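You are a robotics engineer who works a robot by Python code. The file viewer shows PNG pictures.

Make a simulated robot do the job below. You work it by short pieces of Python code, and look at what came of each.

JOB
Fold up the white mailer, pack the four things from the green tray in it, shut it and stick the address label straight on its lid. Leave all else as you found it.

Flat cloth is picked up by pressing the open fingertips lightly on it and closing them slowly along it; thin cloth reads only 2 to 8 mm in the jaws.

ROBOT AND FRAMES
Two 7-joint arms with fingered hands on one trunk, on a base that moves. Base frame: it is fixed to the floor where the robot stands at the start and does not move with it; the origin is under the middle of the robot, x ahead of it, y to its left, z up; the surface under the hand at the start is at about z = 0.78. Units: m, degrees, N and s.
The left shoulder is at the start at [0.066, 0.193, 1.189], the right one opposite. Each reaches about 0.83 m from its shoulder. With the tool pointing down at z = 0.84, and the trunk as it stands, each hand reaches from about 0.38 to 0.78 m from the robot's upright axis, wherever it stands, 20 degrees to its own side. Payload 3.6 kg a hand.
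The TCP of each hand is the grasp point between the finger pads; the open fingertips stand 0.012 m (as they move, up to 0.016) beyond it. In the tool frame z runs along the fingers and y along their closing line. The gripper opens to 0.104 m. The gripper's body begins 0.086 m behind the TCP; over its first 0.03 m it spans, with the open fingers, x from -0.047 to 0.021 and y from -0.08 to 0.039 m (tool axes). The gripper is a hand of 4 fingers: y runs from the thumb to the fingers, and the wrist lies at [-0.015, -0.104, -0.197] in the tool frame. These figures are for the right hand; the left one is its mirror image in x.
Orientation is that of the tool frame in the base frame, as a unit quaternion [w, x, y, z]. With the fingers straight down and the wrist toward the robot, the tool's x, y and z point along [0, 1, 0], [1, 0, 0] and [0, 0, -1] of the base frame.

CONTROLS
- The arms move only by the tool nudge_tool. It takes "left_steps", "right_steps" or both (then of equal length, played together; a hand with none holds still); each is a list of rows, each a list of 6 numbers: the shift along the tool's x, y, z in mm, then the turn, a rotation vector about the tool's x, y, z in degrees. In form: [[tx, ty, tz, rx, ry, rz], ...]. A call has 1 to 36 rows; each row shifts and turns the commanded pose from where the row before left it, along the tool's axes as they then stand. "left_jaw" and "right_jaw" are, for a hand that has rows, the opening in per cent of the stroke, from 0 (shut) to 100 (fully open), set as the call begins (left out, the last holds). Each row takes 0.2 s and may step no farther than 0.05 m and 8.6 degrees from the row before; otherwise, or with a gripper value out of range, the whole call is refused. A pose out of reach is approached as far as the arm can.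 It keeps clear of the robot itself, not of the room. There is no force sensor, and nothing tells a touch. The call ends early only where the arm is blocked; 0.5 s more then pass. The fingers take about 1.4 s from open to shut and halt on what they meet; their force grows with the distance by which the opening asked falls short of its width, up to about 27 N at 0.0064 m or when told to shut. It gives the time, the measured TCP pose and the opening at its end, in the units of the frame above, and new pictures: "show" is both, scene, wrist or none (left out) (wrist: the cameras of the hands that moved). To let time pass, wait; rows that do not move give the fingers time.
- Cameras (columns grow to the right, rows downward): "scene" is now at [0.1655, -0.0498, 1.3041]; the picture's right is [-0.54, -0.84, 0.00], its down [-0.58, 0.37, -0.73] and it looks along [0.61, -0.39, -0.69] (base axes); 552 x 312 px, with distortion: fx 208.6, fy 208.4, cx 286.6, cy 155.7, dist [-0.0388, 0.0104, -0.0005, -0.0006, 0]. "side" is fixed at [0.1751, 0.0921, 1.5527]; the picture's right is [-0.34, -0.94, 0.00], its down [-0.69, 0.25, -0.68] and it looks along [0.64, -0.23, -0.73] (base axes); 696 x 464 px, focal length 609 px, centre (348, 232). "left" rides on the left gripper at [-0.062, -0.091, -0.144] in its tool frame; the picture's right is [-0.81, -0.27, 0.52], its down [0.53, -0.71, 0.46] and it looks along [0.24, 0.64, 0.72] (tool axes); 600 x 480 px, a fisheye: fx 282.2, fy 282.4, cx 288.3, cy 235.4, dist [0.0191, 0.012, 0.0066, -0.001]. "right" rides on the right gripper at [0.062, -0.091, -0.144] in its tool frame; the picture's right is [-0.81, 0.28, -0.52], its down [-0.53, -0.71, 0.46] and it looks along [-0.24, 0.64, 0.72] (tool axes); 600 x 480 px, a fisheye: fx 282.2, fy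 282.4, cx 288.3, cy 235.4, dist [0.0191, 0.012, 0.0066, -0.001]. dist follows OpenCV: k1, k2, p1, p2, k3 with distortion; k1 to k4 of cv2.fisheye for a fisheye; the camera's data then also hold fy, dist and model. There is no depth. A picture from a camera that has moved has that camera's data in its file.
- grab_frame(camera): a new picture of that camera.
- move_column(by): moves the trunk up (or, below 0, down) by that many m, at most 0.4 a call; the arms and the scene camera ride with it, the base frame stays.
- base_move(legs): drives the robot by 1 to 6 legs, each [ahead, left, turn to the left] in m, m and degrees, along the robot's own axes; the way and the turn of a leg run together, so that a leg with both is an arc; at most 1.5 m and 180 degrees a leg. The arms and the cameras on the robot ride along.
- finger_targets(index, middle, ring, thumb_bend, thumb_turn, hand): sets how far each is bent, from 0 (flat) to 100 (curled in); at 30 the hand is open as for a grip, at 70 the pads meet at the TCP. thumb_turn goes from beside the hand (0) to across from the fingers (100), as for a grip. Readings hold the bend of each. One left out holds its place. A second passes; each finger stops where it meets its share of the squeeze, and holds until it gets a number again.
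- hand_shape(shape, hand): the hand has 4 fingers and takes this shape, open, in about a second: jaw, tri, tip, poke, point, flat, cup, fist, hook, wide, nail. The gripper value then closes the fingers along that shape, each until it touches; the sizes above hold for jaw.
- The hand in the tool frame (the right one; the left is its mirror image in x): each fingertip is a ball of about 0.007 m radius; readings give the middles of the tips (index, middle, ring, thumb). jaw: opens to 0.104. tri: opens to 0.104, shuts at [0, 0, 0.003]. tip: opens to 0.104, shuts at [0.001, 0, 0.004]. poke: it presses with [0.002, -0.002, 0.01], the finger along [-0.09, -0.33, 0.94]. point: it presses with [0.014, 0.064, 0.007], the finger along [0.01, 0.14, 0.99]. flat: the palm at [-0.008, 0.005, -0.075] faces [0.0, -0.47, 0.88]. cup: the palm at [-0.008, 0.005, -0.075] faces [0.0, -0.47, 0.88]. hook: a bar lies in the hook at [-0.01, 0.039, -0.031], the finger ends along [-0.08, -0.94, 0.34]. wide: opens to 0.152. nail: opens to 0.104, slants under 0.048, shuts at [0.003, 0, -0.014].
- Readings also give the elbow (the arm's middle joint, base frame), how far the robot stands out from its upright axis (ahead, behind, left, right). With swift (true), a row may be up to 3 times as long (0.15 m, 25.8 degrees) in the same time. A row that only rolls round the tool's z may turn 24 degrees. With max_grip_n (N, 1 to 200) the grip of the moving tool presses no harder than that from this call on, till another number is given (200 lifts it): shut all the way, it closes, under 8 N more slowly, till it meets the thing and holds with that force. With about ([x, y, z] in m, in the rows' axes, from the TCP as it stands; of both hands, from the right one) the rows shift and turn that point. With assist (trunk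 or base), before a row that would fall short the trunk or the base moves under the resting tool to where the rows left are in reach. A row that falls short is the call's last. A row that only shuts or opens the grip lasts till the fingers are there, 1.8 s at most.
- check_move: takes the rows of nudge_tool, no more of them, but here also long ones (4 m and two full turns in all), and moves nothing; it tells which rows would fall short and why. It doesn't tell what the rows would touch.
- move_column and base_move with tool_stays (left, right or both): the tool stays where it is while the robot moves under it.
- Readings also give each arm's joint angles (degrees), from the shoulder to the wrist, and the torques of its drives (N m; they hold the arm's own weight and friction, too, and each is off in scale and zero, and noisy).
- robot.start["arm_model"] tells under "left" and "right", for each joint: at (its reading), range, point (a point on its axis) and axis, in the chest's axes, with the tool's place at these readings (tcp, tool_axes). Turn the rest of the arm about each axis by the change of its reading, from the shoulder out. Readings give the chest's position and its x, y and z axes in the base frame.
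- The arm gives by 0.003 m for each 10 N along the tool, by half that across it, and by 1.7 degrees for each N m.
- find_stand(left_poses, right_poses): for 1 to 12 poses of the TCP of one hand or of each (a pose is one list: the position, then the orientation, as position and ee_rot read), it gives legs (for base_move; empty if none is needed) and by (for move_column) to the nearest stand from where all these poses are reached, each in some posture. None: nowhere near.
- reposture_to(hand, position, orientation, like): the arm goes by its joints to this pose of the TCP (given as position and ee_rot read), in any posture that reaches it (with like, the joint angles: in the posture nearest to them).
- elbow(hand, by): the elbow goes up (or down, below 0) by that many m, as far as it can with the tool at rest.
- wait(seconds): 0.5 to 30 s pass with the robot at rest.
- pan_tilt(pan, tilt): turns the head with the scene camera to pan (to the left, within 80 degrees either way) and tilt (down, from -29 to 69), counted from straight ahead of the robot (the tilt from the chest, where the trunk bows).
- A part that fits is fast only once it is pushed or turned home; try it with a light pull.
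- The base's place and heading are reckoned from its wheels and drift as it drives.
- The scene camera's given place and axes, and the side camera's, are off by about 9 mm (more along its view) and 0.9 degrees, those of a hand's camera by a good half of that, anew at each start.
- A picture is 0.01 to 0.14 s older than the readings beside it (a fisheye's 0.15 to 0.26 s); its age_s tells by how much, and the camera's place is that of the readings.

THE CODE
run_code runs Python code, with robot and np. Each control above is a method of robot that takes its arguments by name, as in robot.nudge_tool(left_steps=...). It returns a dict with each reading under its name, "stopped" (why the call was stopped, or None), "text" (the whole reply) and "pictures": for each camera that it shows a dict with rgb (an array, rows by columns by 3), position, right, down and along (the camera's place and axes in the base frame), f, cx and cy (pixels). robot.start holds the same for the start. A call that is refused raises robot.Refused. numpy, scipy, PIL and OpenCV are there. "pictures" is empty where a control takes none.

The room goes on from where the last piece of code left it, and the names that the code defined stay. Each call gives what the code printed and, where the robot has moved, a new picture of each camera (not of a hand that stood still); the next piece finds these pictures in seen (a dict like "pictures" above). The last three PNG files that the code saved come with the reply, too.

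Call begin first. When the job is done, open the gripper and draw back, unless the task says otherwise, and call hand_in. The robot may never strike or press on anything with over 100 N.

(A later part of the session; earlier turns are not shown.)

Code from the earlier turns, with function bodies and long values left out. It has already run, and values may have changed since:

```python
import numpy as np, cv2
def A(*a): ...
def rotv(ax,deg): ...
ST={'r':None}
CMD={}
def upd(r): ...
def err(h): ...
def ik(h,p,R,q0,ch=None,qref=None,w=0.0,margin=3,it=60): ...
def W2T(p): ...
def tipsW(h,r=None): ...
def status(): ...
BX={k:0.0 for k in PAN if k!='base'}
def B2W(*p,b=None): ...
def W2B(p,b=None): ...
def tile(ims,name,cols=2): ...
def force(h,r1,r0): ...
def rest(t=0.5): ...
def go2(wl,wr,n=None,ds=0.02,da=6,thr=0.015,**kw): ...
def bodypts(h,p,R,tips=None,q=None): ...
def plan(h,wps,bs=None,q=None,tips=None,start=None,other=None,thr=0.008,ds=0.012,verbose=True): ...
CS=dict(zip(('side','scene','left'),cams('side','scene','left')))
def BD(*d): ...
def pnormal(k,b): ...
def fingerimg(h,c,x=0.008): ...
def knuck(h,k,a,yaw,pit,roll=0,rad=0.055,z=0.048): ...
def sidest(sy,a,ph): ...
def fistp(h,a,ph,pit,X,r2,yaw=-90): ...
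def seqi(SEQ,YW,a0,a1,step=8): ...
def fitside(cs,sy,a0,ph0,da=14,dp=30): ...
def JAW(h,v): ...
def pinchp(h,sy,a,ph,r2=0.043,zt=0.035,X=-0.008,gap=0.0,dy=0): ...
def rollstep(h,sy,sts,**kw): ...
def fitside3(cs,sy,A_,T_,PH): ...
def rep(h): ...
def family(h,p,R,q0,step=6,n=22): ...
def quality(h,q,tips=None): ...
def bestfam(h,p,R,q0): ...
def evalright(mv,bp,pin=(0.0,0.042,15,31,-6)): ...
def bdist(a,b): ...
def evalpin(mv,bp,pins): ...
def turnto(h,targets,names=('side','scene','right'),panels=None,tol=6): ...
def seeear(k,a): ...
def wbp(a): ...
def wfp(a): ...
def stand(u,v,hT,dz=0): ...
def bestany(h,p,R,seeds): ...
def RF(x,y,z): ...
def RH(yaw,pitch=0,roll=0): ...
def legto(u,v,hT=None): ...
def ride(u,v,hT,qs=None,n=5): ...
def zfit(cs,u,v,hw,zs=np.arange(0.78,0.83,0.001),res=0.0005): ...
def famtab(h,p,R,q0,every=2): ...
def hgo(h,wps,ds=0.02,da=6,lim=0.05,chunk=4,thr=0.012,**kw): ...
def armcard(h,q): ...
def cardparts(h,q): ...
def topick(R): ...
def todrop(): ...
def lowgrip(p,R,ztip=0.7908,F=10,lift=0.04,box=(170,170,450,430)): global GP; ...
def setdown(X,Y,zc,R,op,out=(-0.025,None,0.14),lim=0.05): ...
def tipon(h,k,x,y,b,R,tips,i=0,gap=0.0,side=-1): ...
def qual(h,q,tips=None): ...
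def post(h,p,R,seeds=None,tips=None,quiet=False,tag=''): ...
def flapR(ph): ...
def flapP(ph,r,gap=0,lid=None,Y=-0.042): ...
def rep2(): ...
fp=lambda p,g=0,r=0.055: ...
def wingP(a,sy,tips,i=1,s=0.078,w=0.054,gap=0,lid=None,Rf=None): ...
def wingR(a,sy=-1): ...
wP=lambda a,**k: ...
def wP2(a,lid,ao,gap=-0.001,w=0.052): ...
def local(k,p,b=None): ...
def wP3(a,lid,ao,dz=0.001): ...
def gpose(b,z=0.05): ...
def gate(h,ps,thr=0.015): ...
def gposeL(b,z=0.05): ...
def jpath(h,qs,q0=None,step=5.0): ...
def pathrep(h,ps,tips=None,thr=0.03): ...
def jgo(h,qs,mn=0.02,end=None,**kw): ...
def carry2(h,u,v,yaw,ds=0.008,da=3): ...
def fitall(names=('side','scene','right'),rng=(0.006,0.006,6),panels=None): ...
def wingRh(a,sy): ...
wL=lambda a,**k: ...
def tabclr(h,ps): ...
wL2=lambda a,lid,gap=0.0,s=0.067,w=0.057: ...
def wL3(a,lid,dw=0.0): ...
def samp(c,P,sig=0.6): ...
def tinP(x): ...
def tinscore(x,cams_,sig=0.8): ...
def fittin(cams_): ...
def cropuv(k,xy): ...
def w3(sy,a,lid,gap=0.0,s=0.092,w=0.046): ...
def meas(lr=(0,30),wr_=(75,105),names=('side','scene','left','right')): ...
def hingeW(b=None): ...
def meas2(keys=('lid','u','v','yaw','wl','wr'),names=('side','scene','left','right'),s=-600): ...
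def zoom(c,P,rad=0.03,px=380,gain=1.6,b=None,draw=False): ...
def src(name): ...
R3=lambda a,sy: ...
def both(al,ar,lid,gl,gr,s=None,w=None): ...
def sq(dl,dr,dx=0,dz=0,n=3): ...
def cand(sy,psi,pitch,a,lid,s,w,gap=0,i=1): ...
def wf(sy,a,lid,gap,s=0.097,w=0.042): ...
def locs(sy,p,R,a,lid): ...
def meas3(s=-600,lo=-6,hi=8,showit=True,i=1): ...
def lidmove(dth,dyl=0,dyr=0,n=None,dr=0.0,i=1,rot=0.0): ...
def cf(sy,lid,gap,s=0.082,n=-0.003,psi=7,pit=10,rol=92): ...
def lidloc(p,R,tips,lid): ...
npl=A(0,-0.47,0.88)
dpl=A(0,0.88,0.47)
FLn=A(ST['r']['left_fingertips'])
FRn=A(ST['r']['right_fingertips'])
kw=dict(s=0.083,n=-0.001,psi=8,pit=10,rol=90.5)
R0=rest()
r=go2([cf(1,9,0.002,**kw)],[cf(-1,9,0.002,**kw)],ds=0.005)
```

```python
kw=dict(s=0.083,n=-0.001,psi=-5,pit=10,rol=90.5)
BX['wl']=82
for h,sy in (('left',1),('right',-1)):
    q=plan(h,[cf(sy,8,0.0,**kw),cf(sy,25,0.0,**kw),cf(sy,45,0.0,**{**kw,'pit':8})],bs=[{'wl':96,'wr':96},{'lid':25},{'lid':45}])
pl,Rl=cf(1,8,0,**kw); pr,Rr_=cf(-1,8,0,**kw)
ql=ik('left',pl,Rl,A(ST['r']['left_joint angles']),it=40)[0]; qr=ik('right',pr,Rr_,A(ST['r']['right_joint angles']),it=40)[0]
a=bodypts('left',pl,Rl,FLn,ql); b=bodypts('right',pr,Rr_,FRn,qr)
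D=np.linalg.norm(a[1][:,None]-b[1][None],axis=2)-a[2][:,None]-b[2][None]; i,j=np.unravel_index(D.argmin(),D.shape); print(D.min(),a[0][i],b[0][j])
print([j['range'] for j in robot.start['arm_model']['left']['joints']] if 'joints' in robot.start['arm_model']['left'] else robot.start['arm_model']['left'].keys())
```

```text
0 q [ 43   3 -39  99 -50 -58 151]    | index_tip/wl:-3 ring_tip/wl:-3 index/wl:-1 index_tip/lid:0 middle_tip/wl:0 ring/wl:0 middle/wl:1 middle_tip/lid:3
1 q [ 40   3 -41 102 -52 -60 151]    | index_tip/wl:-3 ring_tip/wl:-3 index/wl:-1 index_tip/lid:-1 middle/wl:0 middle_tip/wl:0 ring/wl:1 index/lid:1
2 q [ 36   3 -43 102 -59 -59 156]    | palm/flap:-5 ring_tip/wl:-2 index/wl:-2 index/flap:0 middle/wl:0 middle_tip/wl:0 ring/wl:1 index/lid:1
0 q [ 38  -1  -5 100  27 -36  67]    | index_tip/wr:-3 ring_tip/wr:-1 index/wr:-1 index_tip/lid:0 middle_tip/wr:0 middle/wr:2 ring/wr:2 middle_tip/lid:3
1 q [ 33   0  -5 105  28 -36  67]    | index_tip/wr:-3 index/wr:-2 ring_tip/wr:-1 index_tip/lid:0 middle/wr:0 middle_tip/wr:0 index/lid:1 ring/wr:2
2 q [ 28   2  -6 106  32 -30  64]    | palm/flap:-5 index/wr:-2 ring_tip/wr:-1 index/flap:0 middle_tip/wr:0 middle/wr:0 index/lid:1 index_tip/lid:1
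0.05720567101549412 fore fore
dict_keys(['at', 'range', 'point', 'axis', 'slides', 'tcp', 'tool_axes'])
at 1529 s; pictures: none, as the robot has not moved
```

```python
print(robot.start['arm_model']['left']['range'])
L=[];Rr=[]
for f in np.linspace(0,1,7)[1:]:
    k2={**kw,'psi':8-13*f}; L.append(cf(1,8,0.002-0.003*f,**k2)); Rr.append(cf(-1,8,0.002-0.003*f,**k2))
r=go2(L,Rr,n=1); print(r['stopped']); rest(); status()
BX['wl']=95;BX['wr']=97; meas3(lo=-9)
```

```text
[[-66.0, 170.0], [-23.0, 147.0], [-147.0, 147.0], [2.0, 144.0], [-164.0, 164.0], [-115.0, 115.0], [-172.0, 172.0]]
None
left T [ 0.5679 -0.219   0.965 ] q [ 43   2 -39 100 -49 -58 150] el [0.162 0.024 0.91 ] err [-1.1 -0.7  1.7] [-0.2  0.2 -0.2] w 0.1689 
right T [ 0.576  -0.2623  0.9628] q [ 38   3 -10 100  23 -33  76] el [ 0.092 -0.362  0.901] err [ 1.3  1.6 -0.2] [-0.2 -0.1 -0.5] w 0.1685 
lid 6.0 peaks [(6, 496), (-1, 260)] median 303
pose {'lid': 4.82, 'u': 0.559, 'v': -0.2418, 'yaw': 6.88, 'flap': 56.3}
wl 96.5 peaks [(96, 98)] median 82
wr 95.5 peaks [(96, 149), (100, 142)] median 130
tipsB [array([0.0671, 0.1124, 0.1594]), array([ 0.0697, -0.1133,  0.1583])] loc [ 0.2343  0.1092 -0.008 ] [ 0.2331 -0.1067 -0.0085] [0.0, 0.0, 0.0] [0.0, 0.0, 0.0]
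at 1531 s; pictures: scene, right, left, side, a.png
```

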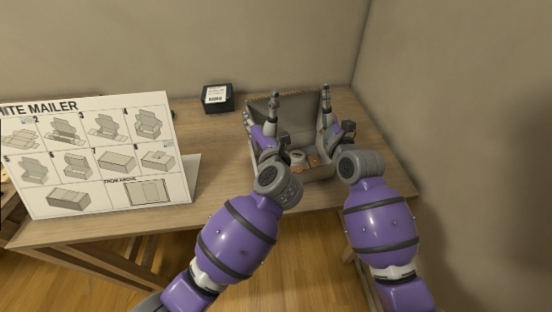

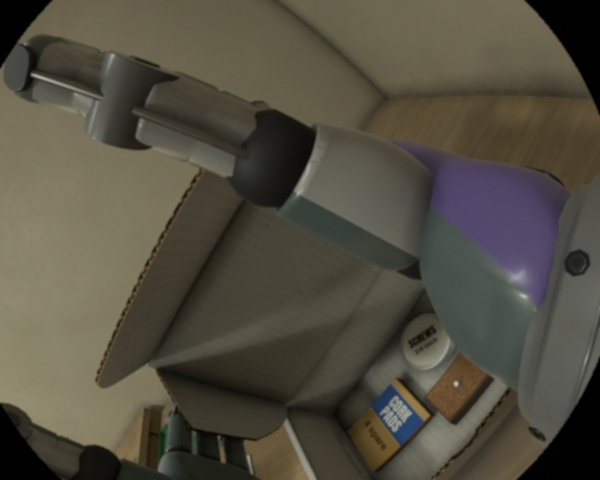

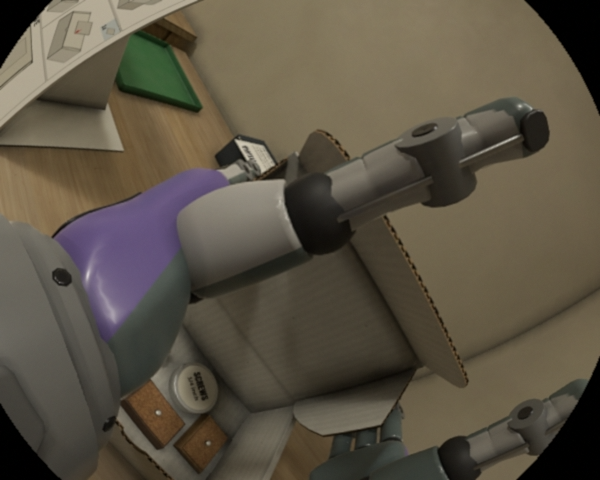

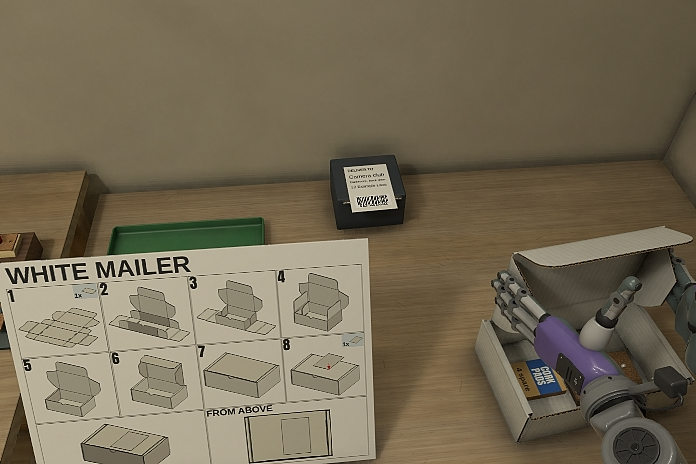

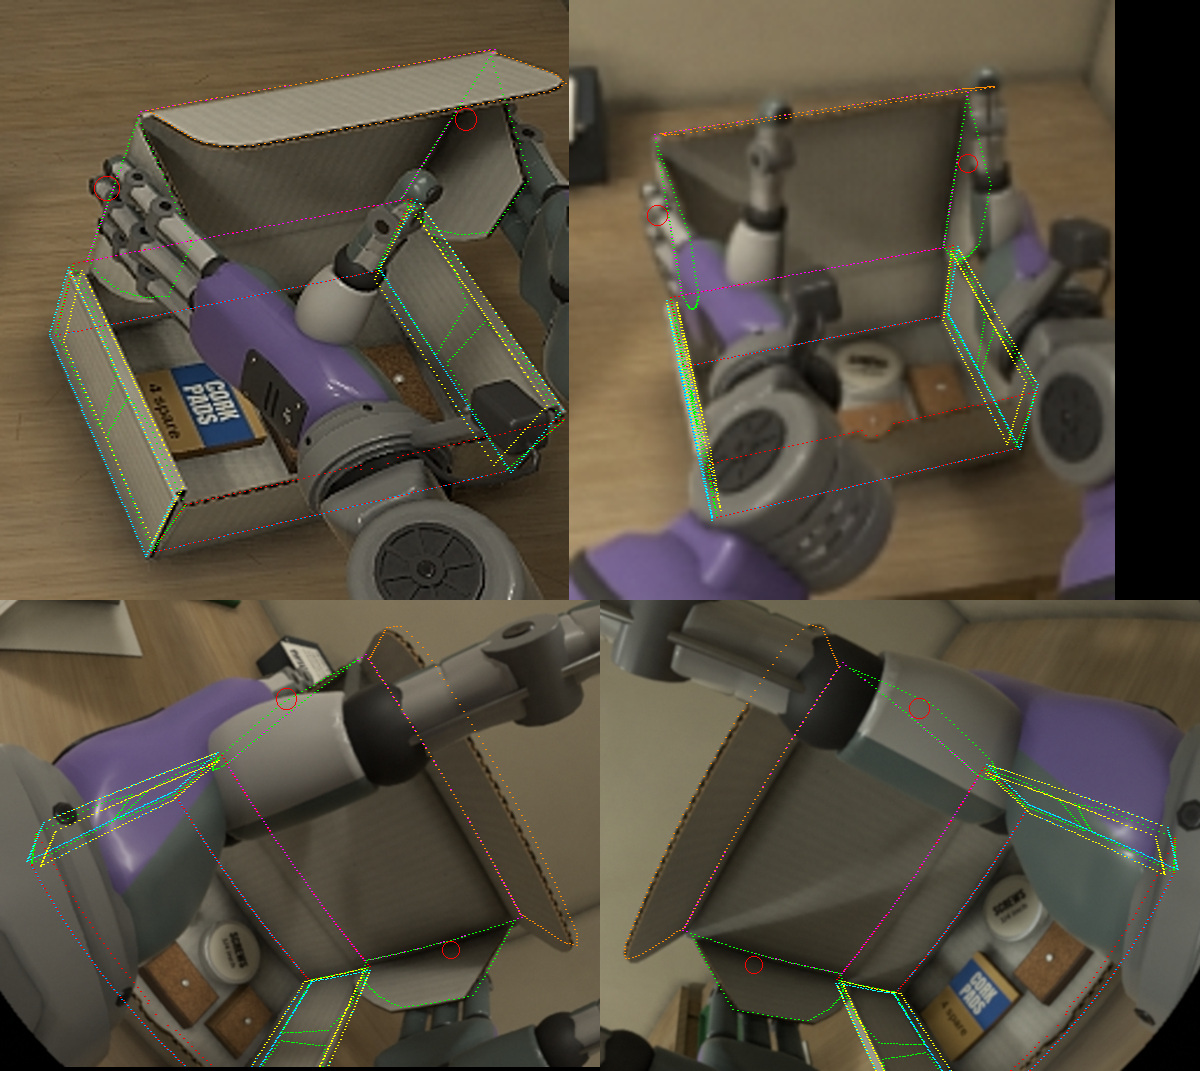

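```python
R0=rest()
def sep():
    tl,tr=[np.array([W2B(t) for t in tipsW(h)[:3]]) for h in ('left','right')]
    return ((tl[:,1]-tr[:,1])*1000).round(1), (tl[:,1]*1000).round(1)
print(sep())
for i in range(4):
    sq(0.002,0.002,n=1); r=ST['r']
    print(i,sep(),'err',[(W2T(err(h)[0]).round(1),W2T(err(h)[1]).round(1)) for h in ('left','right')],'F',force('left',r,R0).round(1),force('right',r,R0).round(1))
```

```text
(array([222.7, 225.8, 218.9]), array([111.8, 112.5, 108.4]))
0 (array([224.4, 226.5, 220.2]), array([111.4, 112.2, 108.8])) err [(array([-1.5,  1. ,  1.1]), array([-0.1,  0.2, -0.1])), (array([ 2.1, -1.2, -0.8]), array([-0.3,  0.1, -0.5]))] F [ 2.2  0.3 -0.2] [ 0.1 -1.1 -0.4]
1 (array([221.3, 223.8, 218.2]), array([111.5, 111.9, 108.6])) err [(array([-1.8,  1.4,  1. ]), array([-0.1,  0.3,  0.4])), (array([ 1.8,  0.1, -0.6]), array([-0.5,  0. , -0.7]))] F [0.3 3.  0. ] [ 1.  -2.7 -0.5]
2 (array([220.2, 223.1, 217.5]), array([109.8, 110.6, 107.4])) err [(array([-0.5,  2. ,  0. ]), array([0. , 0.2, 0.6])), (array([ 0.8, -2.5, -1.3]), array([-0.4,  0.1, -0.8]))] F [1.9 3.5 0.1] [ 2.8 -2.7 -0.9]
3 (array([219.7, 221.5, 217.7]), array([109.5, 110.7, 108.3])) err [(array([-1.9,  2.2,  0.2]), array([0.2, 0.2, 0.7])), (array([ 1.1, -2.5, -1. ]), array([-0.5,  0. , -0.8]))] F [-1.1  6.1 -0.1] [ 4.  -5.  -1.2]
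at 1536 s; pictures: scene, right, left, side
```

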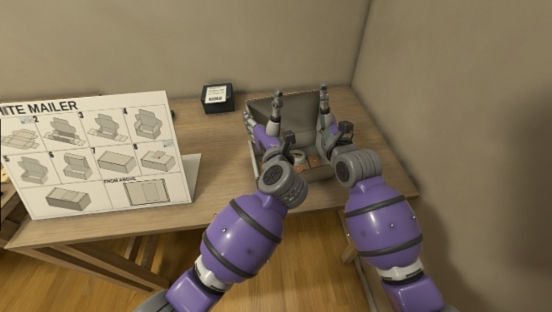

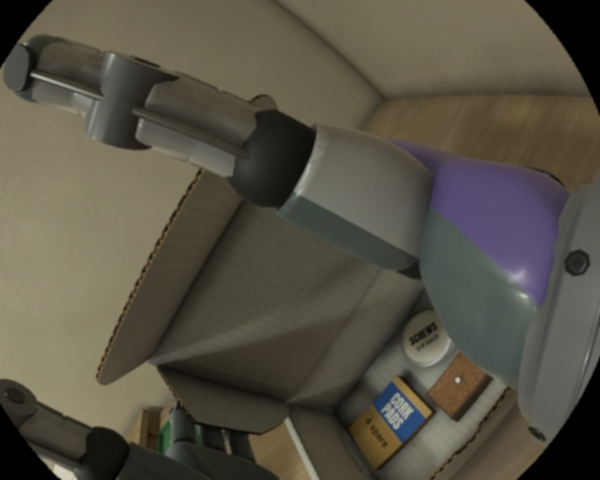

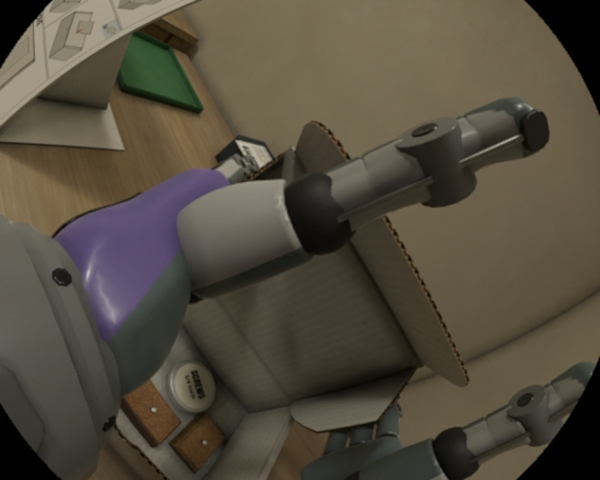

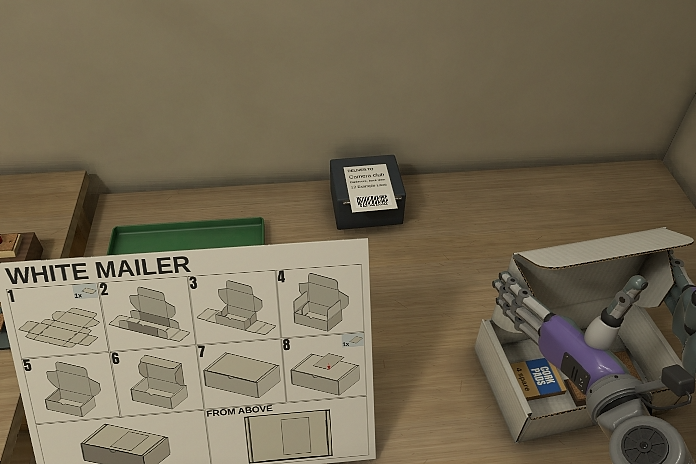

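```python
def turn_tip(dpsi,dsq=0.0,n=2,i=1):
    out={}
    for h,sy in (('left',1),('right',-1)):
        t=CMD[h][0]+CMD[h][1]@A(ST['r'][h+'_fingertips'])[i]; o=[]
        for f in np.linspace(0,1,n+1)[1:]:
            Q=rotv(A(0,0,1),-sy*dpsi*f); o.append((t+Q@(CMD[h][0]-t)+BD(0,-sy*dsq*f,0),Q@CMD[h][1]))
        out[h]=o
    r=go2(out['left'],out['right'],n=1); rest(); return r
turn_tip(3,0.001); print(sep())
r=lidmove(15,0.0,0.0,dr=0.001,rot=0.5); print(r['stopped']); BX['wl']=98;BX['wr']=98; meas3(lo=-9); status(); print(sep())
```

```text
(array([221. , 222.9, 218.5]), array([110.3, 111. , 108.6]))
None
lid 17.3 peaks [(17, 570), (26, 309)] median 321
pose {'lid': 15.56, 'u': 0.5532, 'v': -0.2418, 'yaw': 7.78, 'flap': 53.9}
wl 104.5 peaks [(106, 95), (98, 91)] median 85
wr 94.5 peaks [(94, 89), (106, 71)] median 77
tipsB [array([0.0527, 0.1094, 0.155 ]), array([ 0.0519, -0.1139,  0.1548])] loc [ 0.233   0.1081 -0.0053] [ 0.233  -0.1094 -0.0093] [0.0, 0.0, 0.0] [0.0, 0.0, 0.0]
left T [ 0.5408 -0.225   0.9509] q [ 38   5 -43  98 -63 -53 161] el [0.141 0.04  0.903] err [-1.5  2.5  2.1] [ 0.5 -0.2  0.7] w 0.1692 
right T [ 0.5482 -0.2644  0.9498] q [ 35  15 -19 100  25 -16  83] el [ 0.065 -0.416  0.903] err [ 1.6 -3.   0.8] [-0.6 -0.6 -0.7] w 0.169 
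(array([221.2, 223.2, 217.1]), array([107.7, 109.4, 105.8]))
at 1539 s; pictures: scene, right, left, side, a.png
```

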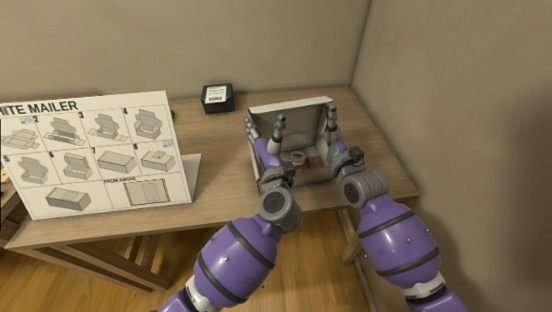

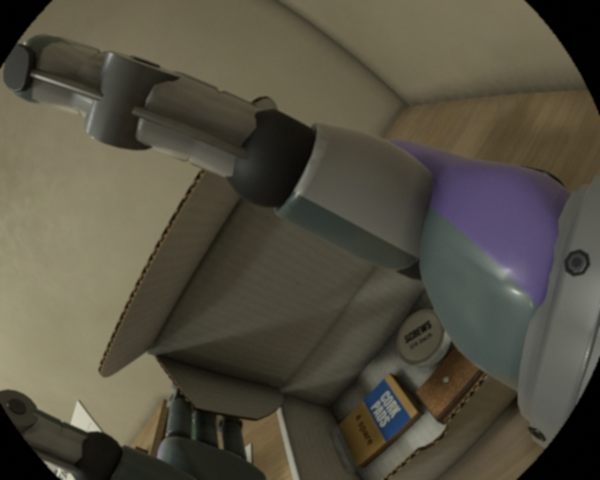

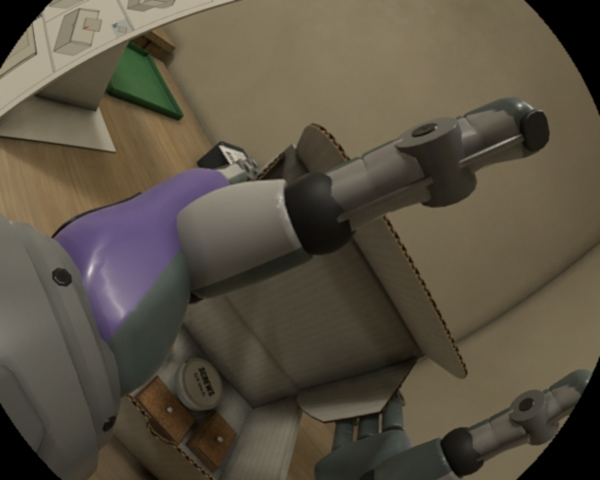

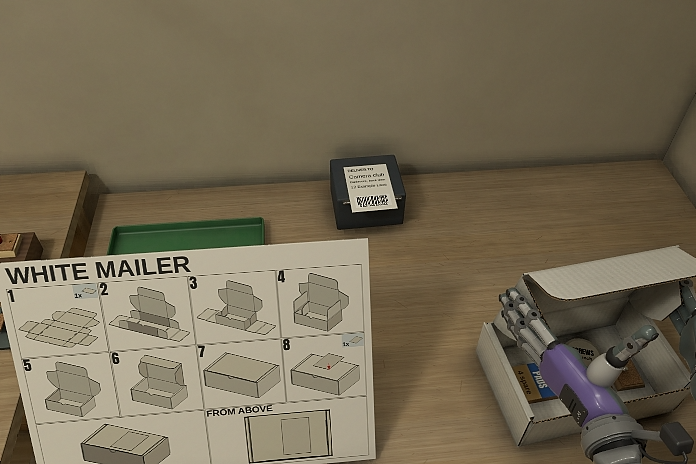

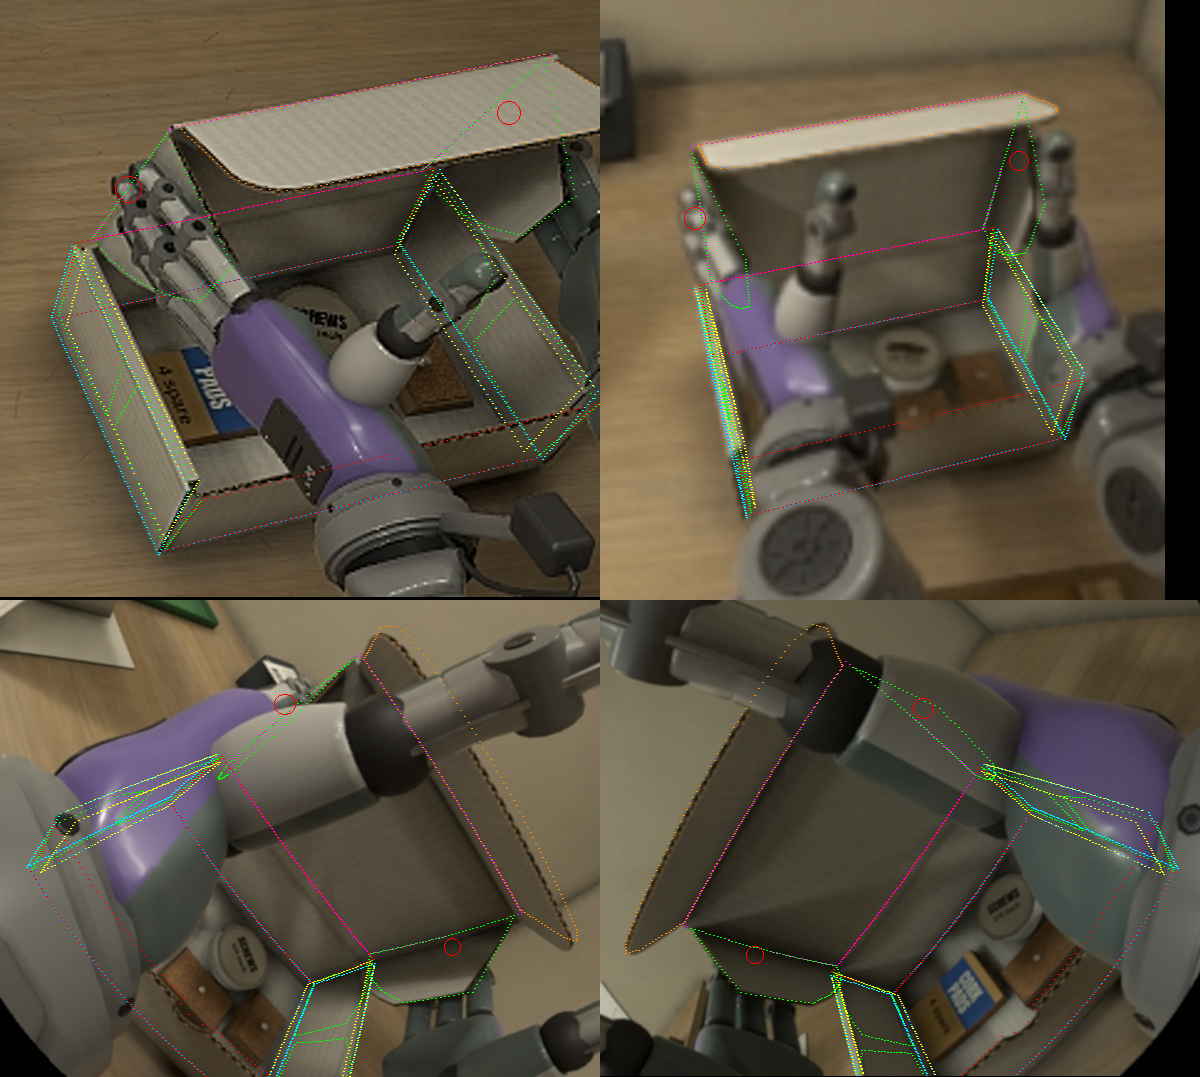

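```python
turn_tip(2,0.0005)
r=lidmove(16,0.0,0.0,dr=0.0035,rot=0.3); print(r['stopped']); BX['wl']=98;BX['wr']=98; meas3(lo=-9); status(); print(sep())
```

```text
None
lid 27.6 peaks [(27, 585)] median 205
pose {'lid': 26.28, 'u': 0.5509, 'v': -0.2418, 'yaw': 6.4, 'flap': 56.3}
wl 98.5 peaks [(98, 109), (104, 107)] median 105
wr 101.0 peaks [(101, 85), (90, 77)] median 75
tipsB [array([0.0319, 0.1086, 0.142 ]), array([ 0.0354, -0.1124,  0.1417])] loc [ 0.2291  0.1174 -0.0055] [ 0.2275 -0.1134 -0.0092] [0.0, 0.0, 0.0] [0.0, 0.0, 0.0]
left T [ 0.517  -0.2282  0.9328] q [ 35   6 -45  96 -75 -50 171] el [0.124 0.05  0.897] err [-2.5  0.7  2.1] [ 0.4 -0.4  1. ] w 0.1693 
right T [ 0.5236 -0.2695  0.9306] q [ 33  21 -24  97  30  -2  82] el [ 0.046 -0.449  0.91 ] err [-0.4 -3.3  0. ] [-0.7 -0.4 -0.8] w 0.1681 
(array([218. , 221. , 213.7]), array([106.7, 108.6, 104.2]))
at 1543 s; pictures: scene, right, left, side, a.png
```

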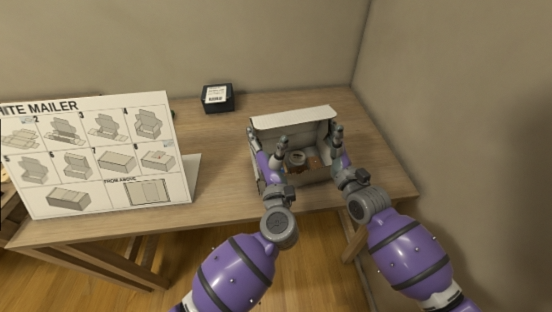

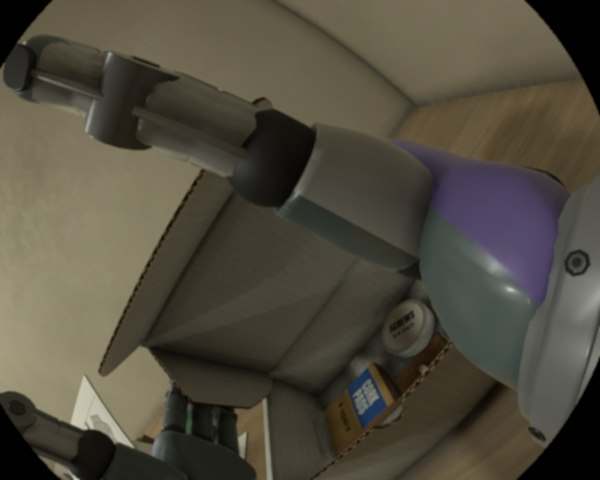

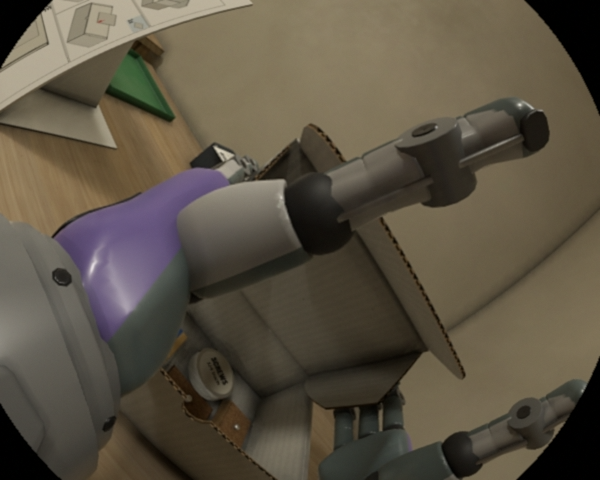

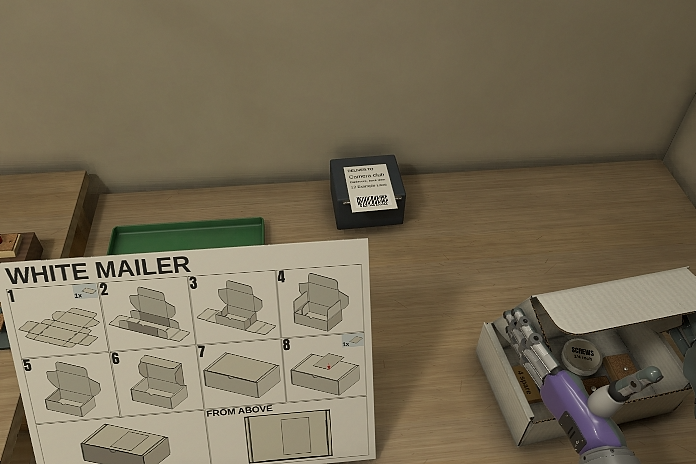

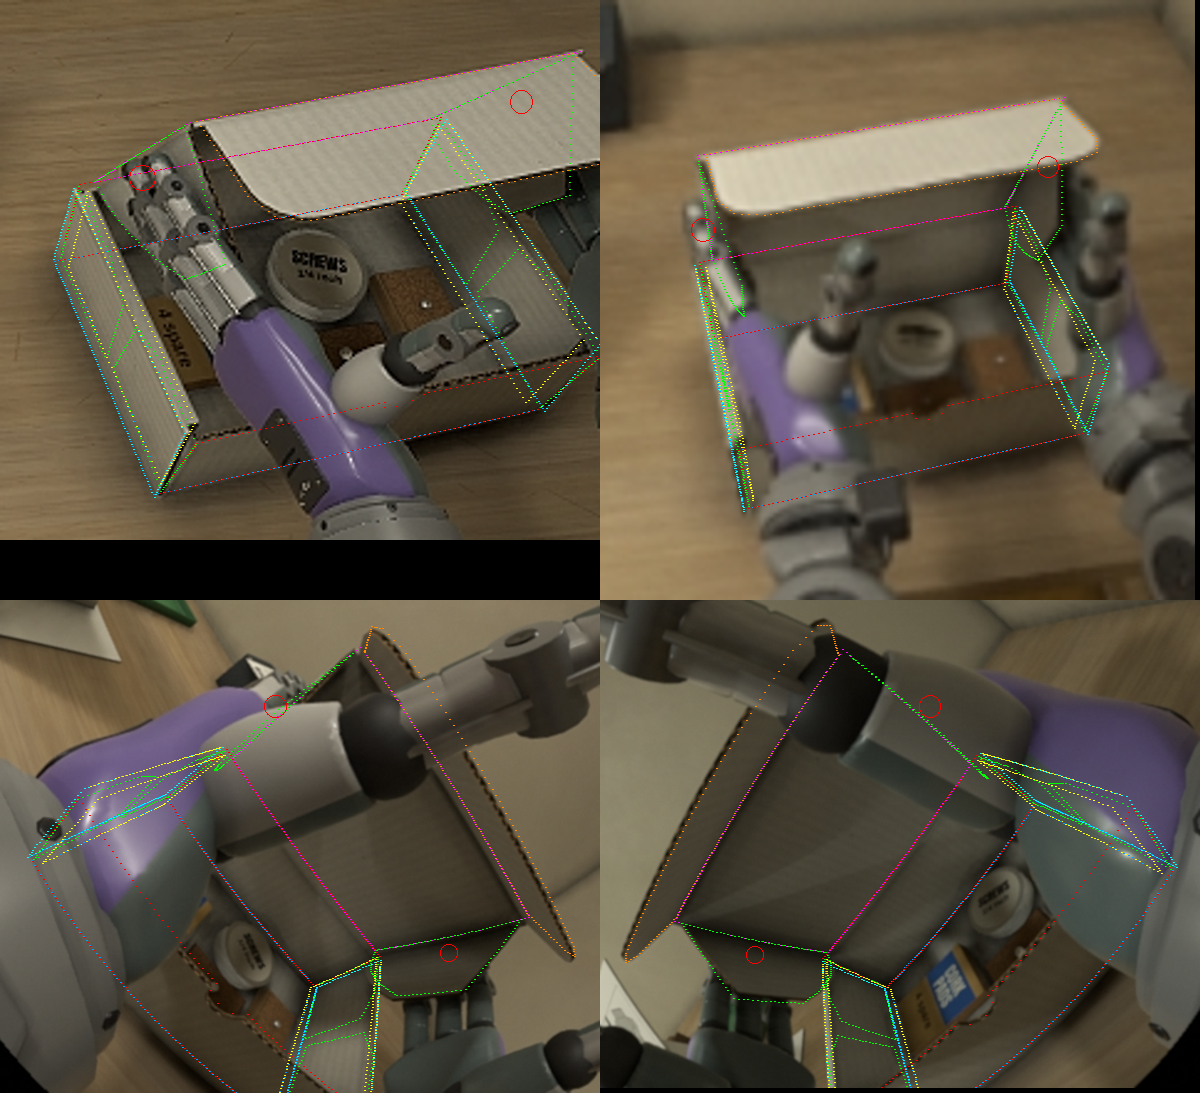

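```python
turn_tip(4,0.0015)
r=lidmove(9,0.0,0.0,dr=0.0,rot=-0.3); print(r['stopped'])
turn_tip(10,0.001,n=4)
BX['wl']=92;BX['wr']=92; meas3(lo=-9); status(); print(sep())
```

```text
None
Traceback (most recent call last):
  File "code268", line 3, in <module>
    turn_tip(10,0.001,n=4)
    ~~~~~~~~^^^^^^^^^^^^^^
  File "code266", line 8, in turn_tip
    r=go2(out['left'],out['right'],n=1); rest(); return r
  File "code209", line 9, in gate
    if bad: raise RuntimeError('gate %s %s'%(h,fmtc(worst)))
            ^^^^^^^^^^^^^^^^^^^^^^^^^^^^^^^^^^^^^^^^^^^^^^^^
RuntimeError: gate right wallR:-0.003(upper)
at 1546 s; pictures: scene, right, left, side
```

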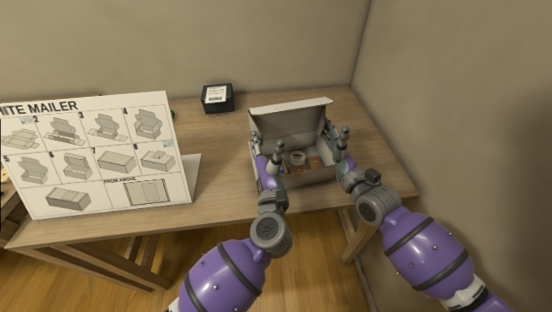

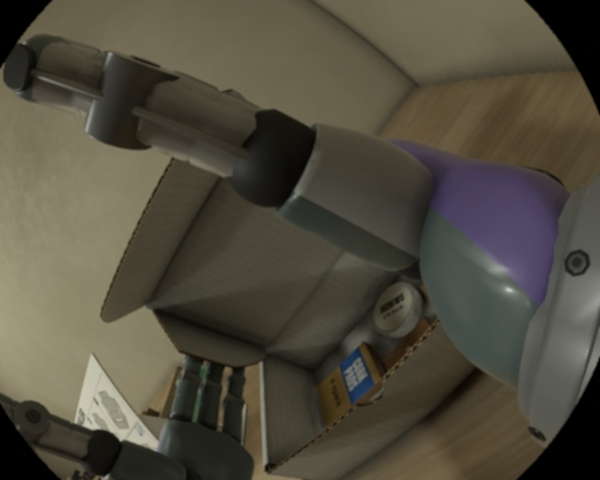

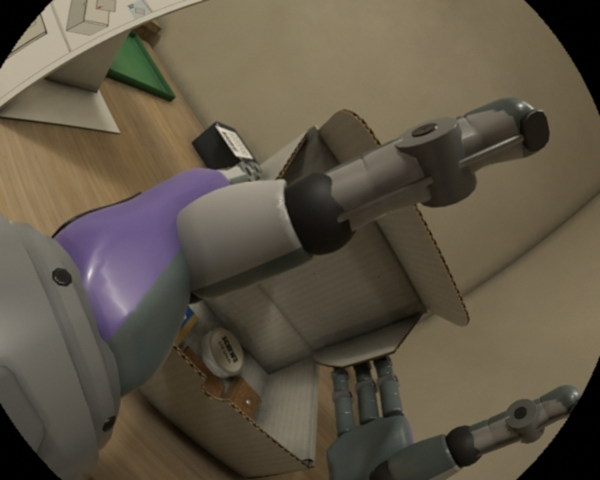

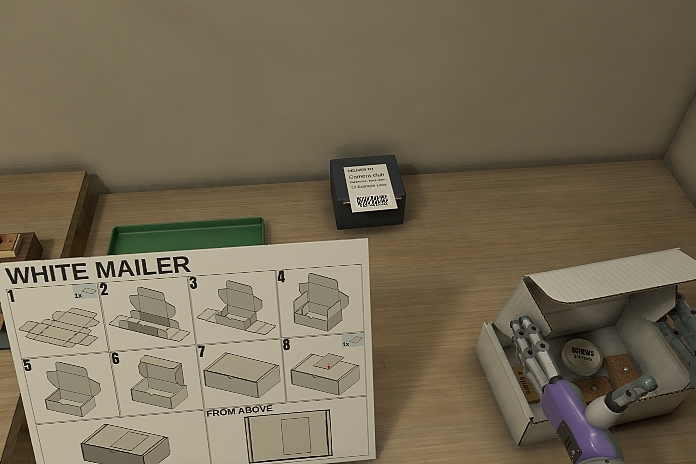

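```python
BX['lid']=20;BX['wl']=100;BX['wr']=100; meas3(lo=-9); status(); print(sep())
```

```text
lid 16.0 peaks [(16, 630), (23, 355)] median 355
pose {'lid': 16.0, 'u': 0.5502, 'v': -0.2418, 'yaw': 6.43, 'flap': 54.46}
wl 106.0 peaks [(104, 126), (91, 93)] median 111
wr 107.0 peaks [(108, 113), (97, 82)] median 79
tipsB [array([0.0262, 0.0996, 0.1319]), array([ 0.0298, -0.1046,  0.1318])] loc [ 0.2171  0.1402 -0.0044] [ 0.2162 -0.1353 -0.0089] [0.0, 0.0, 0.0] [0.0, 0.0, 0.0]
left T [ 0.5037 -0.2281  0.9271] q [ 34  10 -46 101 -68 -48 168] el [0.12  0.07  0.891] err [-0.2 -0.7  0.7] [0.2 0.  0.2] w 0.1686 
right T [ 0.5095 -0.2708  0.9269] q [ 34  29 -29  99  35  -2  86] el [ 0.048 -0.48   0.927] err [ 0.4  0.4 -0. ] [-0.3 -0.4  0.1] w 0.1686 wallR:0.072(upper)
(array([199.9, 204.2, 197.9]), array([97.4, 99.6, 98. ]))
at 1546 s; pictures: a.png
```

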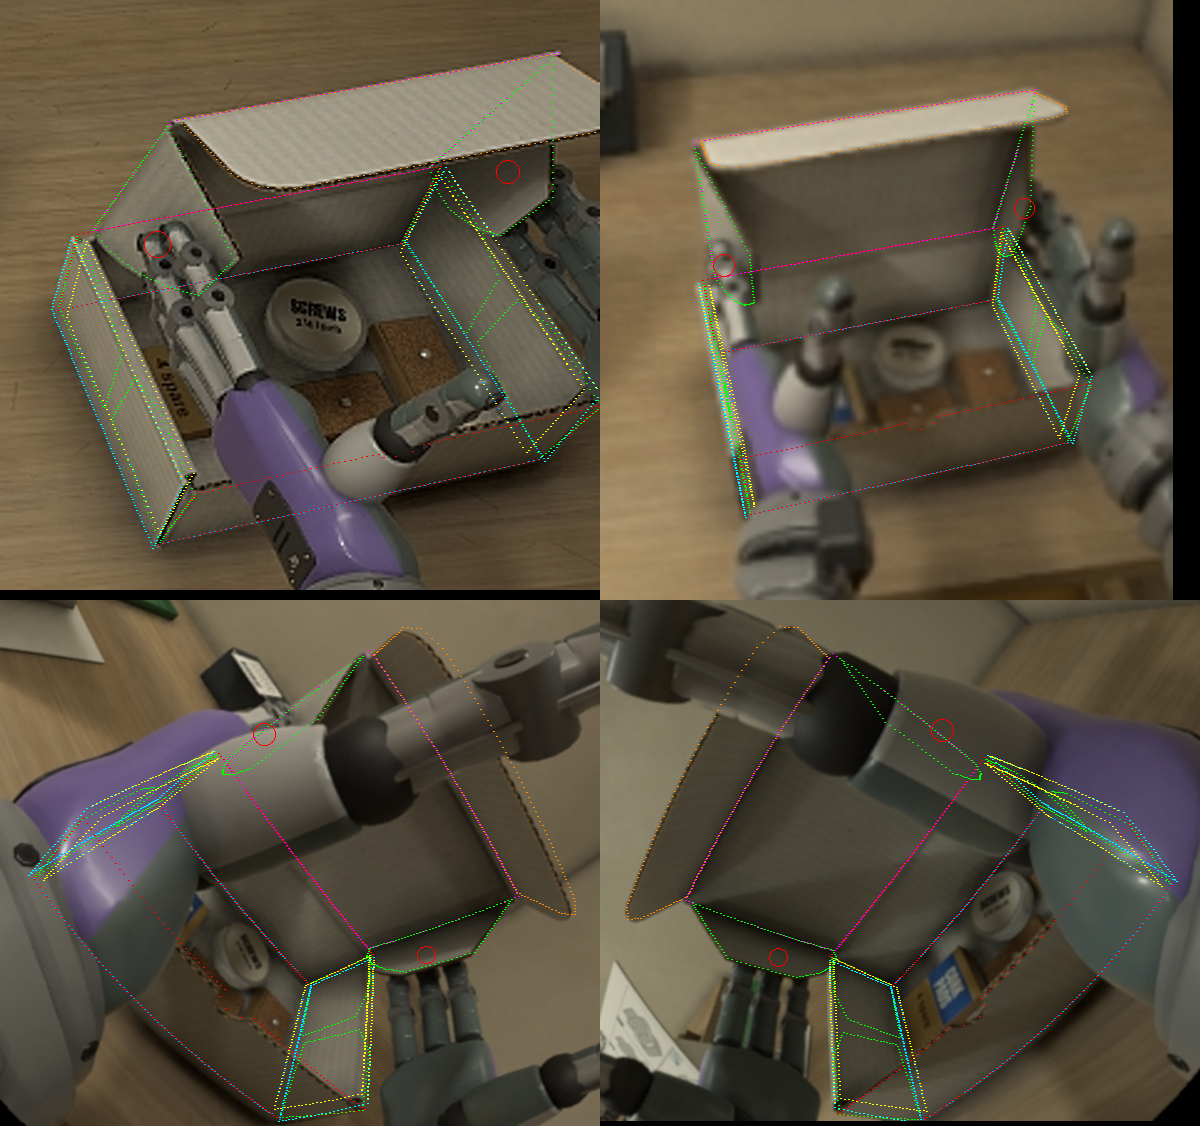

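```python
print(src('sgo')[1] if src('sgo') else None)
sq(-0.008,-0.008,n=3); status()
r=upd(robot.elbow(hand='right',by=-0.03)); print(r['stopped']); status()
sq(-0.016,-0.016,n=5); rest(1.0); status()
BX['wl']=86;BX['wr']=86; meas3(lo=-12,hi=9)
```

```text
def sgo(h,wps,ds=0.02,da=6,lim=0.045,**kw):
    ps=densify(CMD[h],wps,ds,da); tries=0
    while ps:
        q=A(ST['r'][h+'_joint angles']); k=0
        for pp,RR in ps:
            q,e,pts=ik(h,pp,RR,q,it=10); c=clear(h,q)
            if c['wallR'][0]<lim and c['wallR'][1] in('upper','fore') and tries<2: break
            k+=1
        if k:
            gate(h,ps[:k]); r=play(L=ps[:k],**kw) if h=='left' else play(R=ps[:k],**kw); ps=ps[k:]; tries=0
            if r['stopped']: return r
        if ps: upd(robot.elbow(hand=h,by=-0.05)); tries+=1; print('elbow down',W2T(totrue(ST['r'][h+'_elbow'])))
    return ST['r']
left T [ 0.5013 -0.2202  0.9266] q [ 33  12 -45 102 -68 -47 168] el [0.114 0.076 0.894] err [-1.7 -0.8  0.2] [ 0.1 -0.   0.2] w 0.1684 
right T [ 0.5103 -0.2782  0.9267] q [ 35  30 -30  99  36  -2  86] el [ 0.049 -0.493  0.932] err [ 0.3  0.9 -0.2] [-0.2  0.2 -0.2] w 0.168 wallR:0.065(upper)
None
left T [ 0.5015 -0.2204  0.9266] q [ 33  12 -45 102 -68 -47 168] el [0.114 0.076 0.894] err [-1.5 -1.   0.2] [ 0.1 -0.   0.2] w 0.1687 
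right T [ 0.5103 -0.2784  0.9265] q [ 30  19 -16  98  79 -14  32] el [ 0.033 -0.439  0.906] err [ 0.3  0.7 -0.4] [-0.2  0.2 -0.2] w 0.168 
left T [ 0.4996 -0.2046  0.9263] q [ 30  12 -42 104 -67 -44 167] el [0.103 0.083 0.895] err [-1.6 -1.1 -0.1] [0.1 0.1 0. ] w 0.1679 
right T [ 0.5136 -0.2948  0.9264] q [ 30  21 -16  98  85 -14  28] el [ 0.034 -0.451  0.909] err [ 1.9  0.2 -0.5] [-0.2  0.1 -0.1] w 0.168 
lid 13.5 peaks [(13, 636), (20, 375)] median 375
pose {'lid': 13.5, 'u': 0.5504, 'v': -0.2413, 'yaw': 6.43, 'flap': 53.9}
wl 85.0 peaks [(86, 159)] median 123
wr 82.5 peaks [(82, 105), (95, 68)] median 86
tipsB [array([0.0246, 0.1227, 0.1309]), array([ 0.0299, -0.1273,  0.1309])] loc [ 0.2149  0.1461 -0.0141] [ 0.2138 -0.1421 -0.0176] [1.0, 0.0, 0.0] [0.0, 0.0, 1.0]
at 1553 s; pictures: scene, right, left, side, a.png
```

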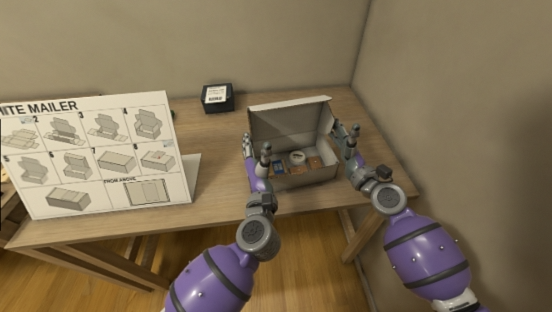

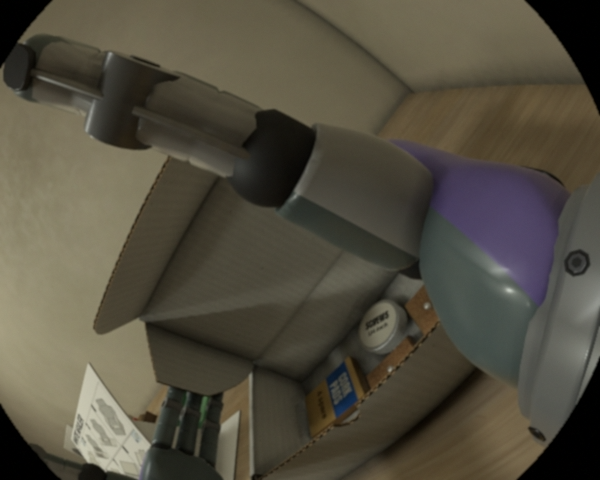

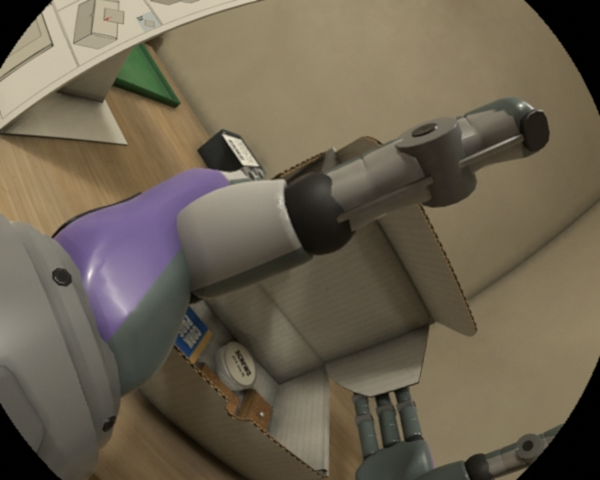

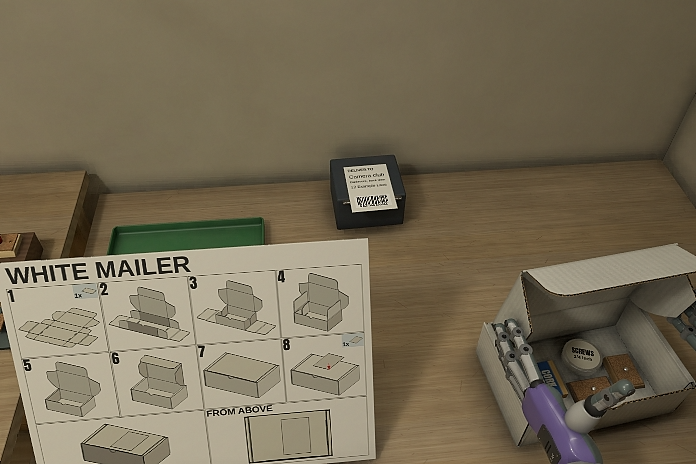

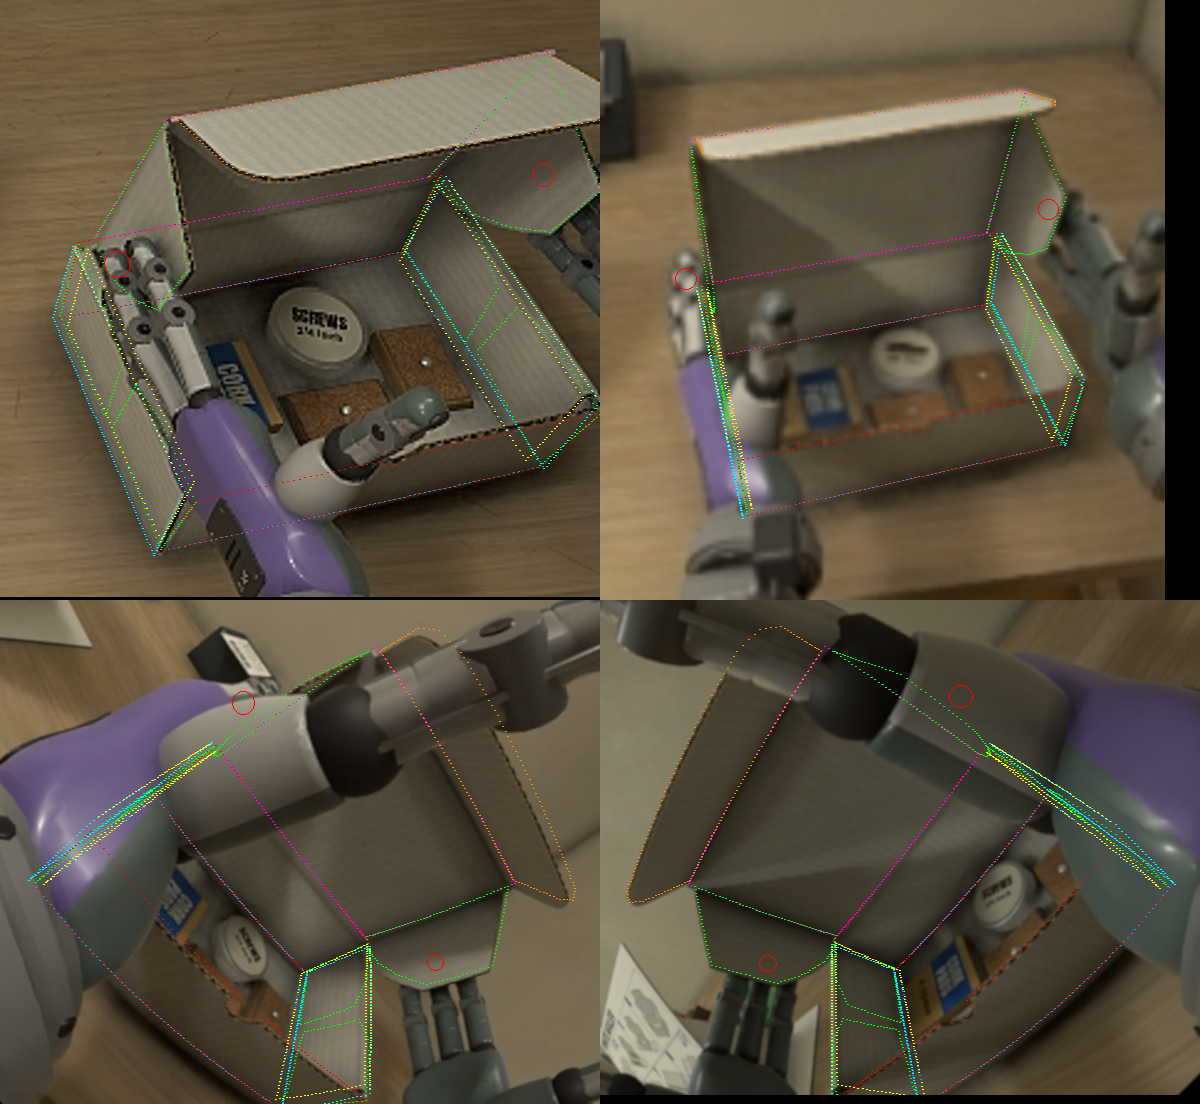

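```python
sq(-0.02,-0.016,dx=0.0,dz=0.02,n=4); rest(2.0); status()
meas3(lo=-12,hi=6,showit=False)
PL=B2W(A(0.06,0.105,0.08)); PR=B2W(A(0.06,-0.105,0.08))
ims=[zoom(CS['side'],PL,0.04,px=500),zoom(CS['side'],PR,0.04,px=500),zoom(CS['right'],PL,0.045,px=500),zoom(CS['left'],PR,0.045,px=500)]
tile(ims,'a.png')
```

```text
left T [ 0.4978 -0.1852  0.9459] q [ 28  13 -38 110 -62 -42 160] el [0.091 0.091 0.889] err [-1.2 -1.5 -0.5] [0.1 0.1 0. ] w 0.1679 
right T [ 0.5137 -0.31    0.9476] q [ 31  23 -14 100  80 -16  37] el [ 0.036 -0.462  0.914] err [0.1 0.9 0.7] [-0.2  0.1 -0.1] w 0.168 
lid 13.5 peaks [(14, 647)] median 379
pose {'lid': 14.7, 'u': 0.5534, 'v': -0.2435, 'yaw': 6.67, 'flap': 52.7}
wl 76.0 peaks [(78, 105), (88, 100)] median 100
wr 84.5 peaks [(84, 123)] median 107
tipsB [array([0.0229, 0.1447, 0.1505]), array([ 0.0249, -0.14  ,  0.1521])] loc [ 0.2352  0.1492 -0.0299] [ 0.2363 -0.1415 -0.0316] [0.0, 0.0, 0.0] [0.0, 0.0, 1.0]
at 1556 s; pictures: scene, right, left, side, a.png
```

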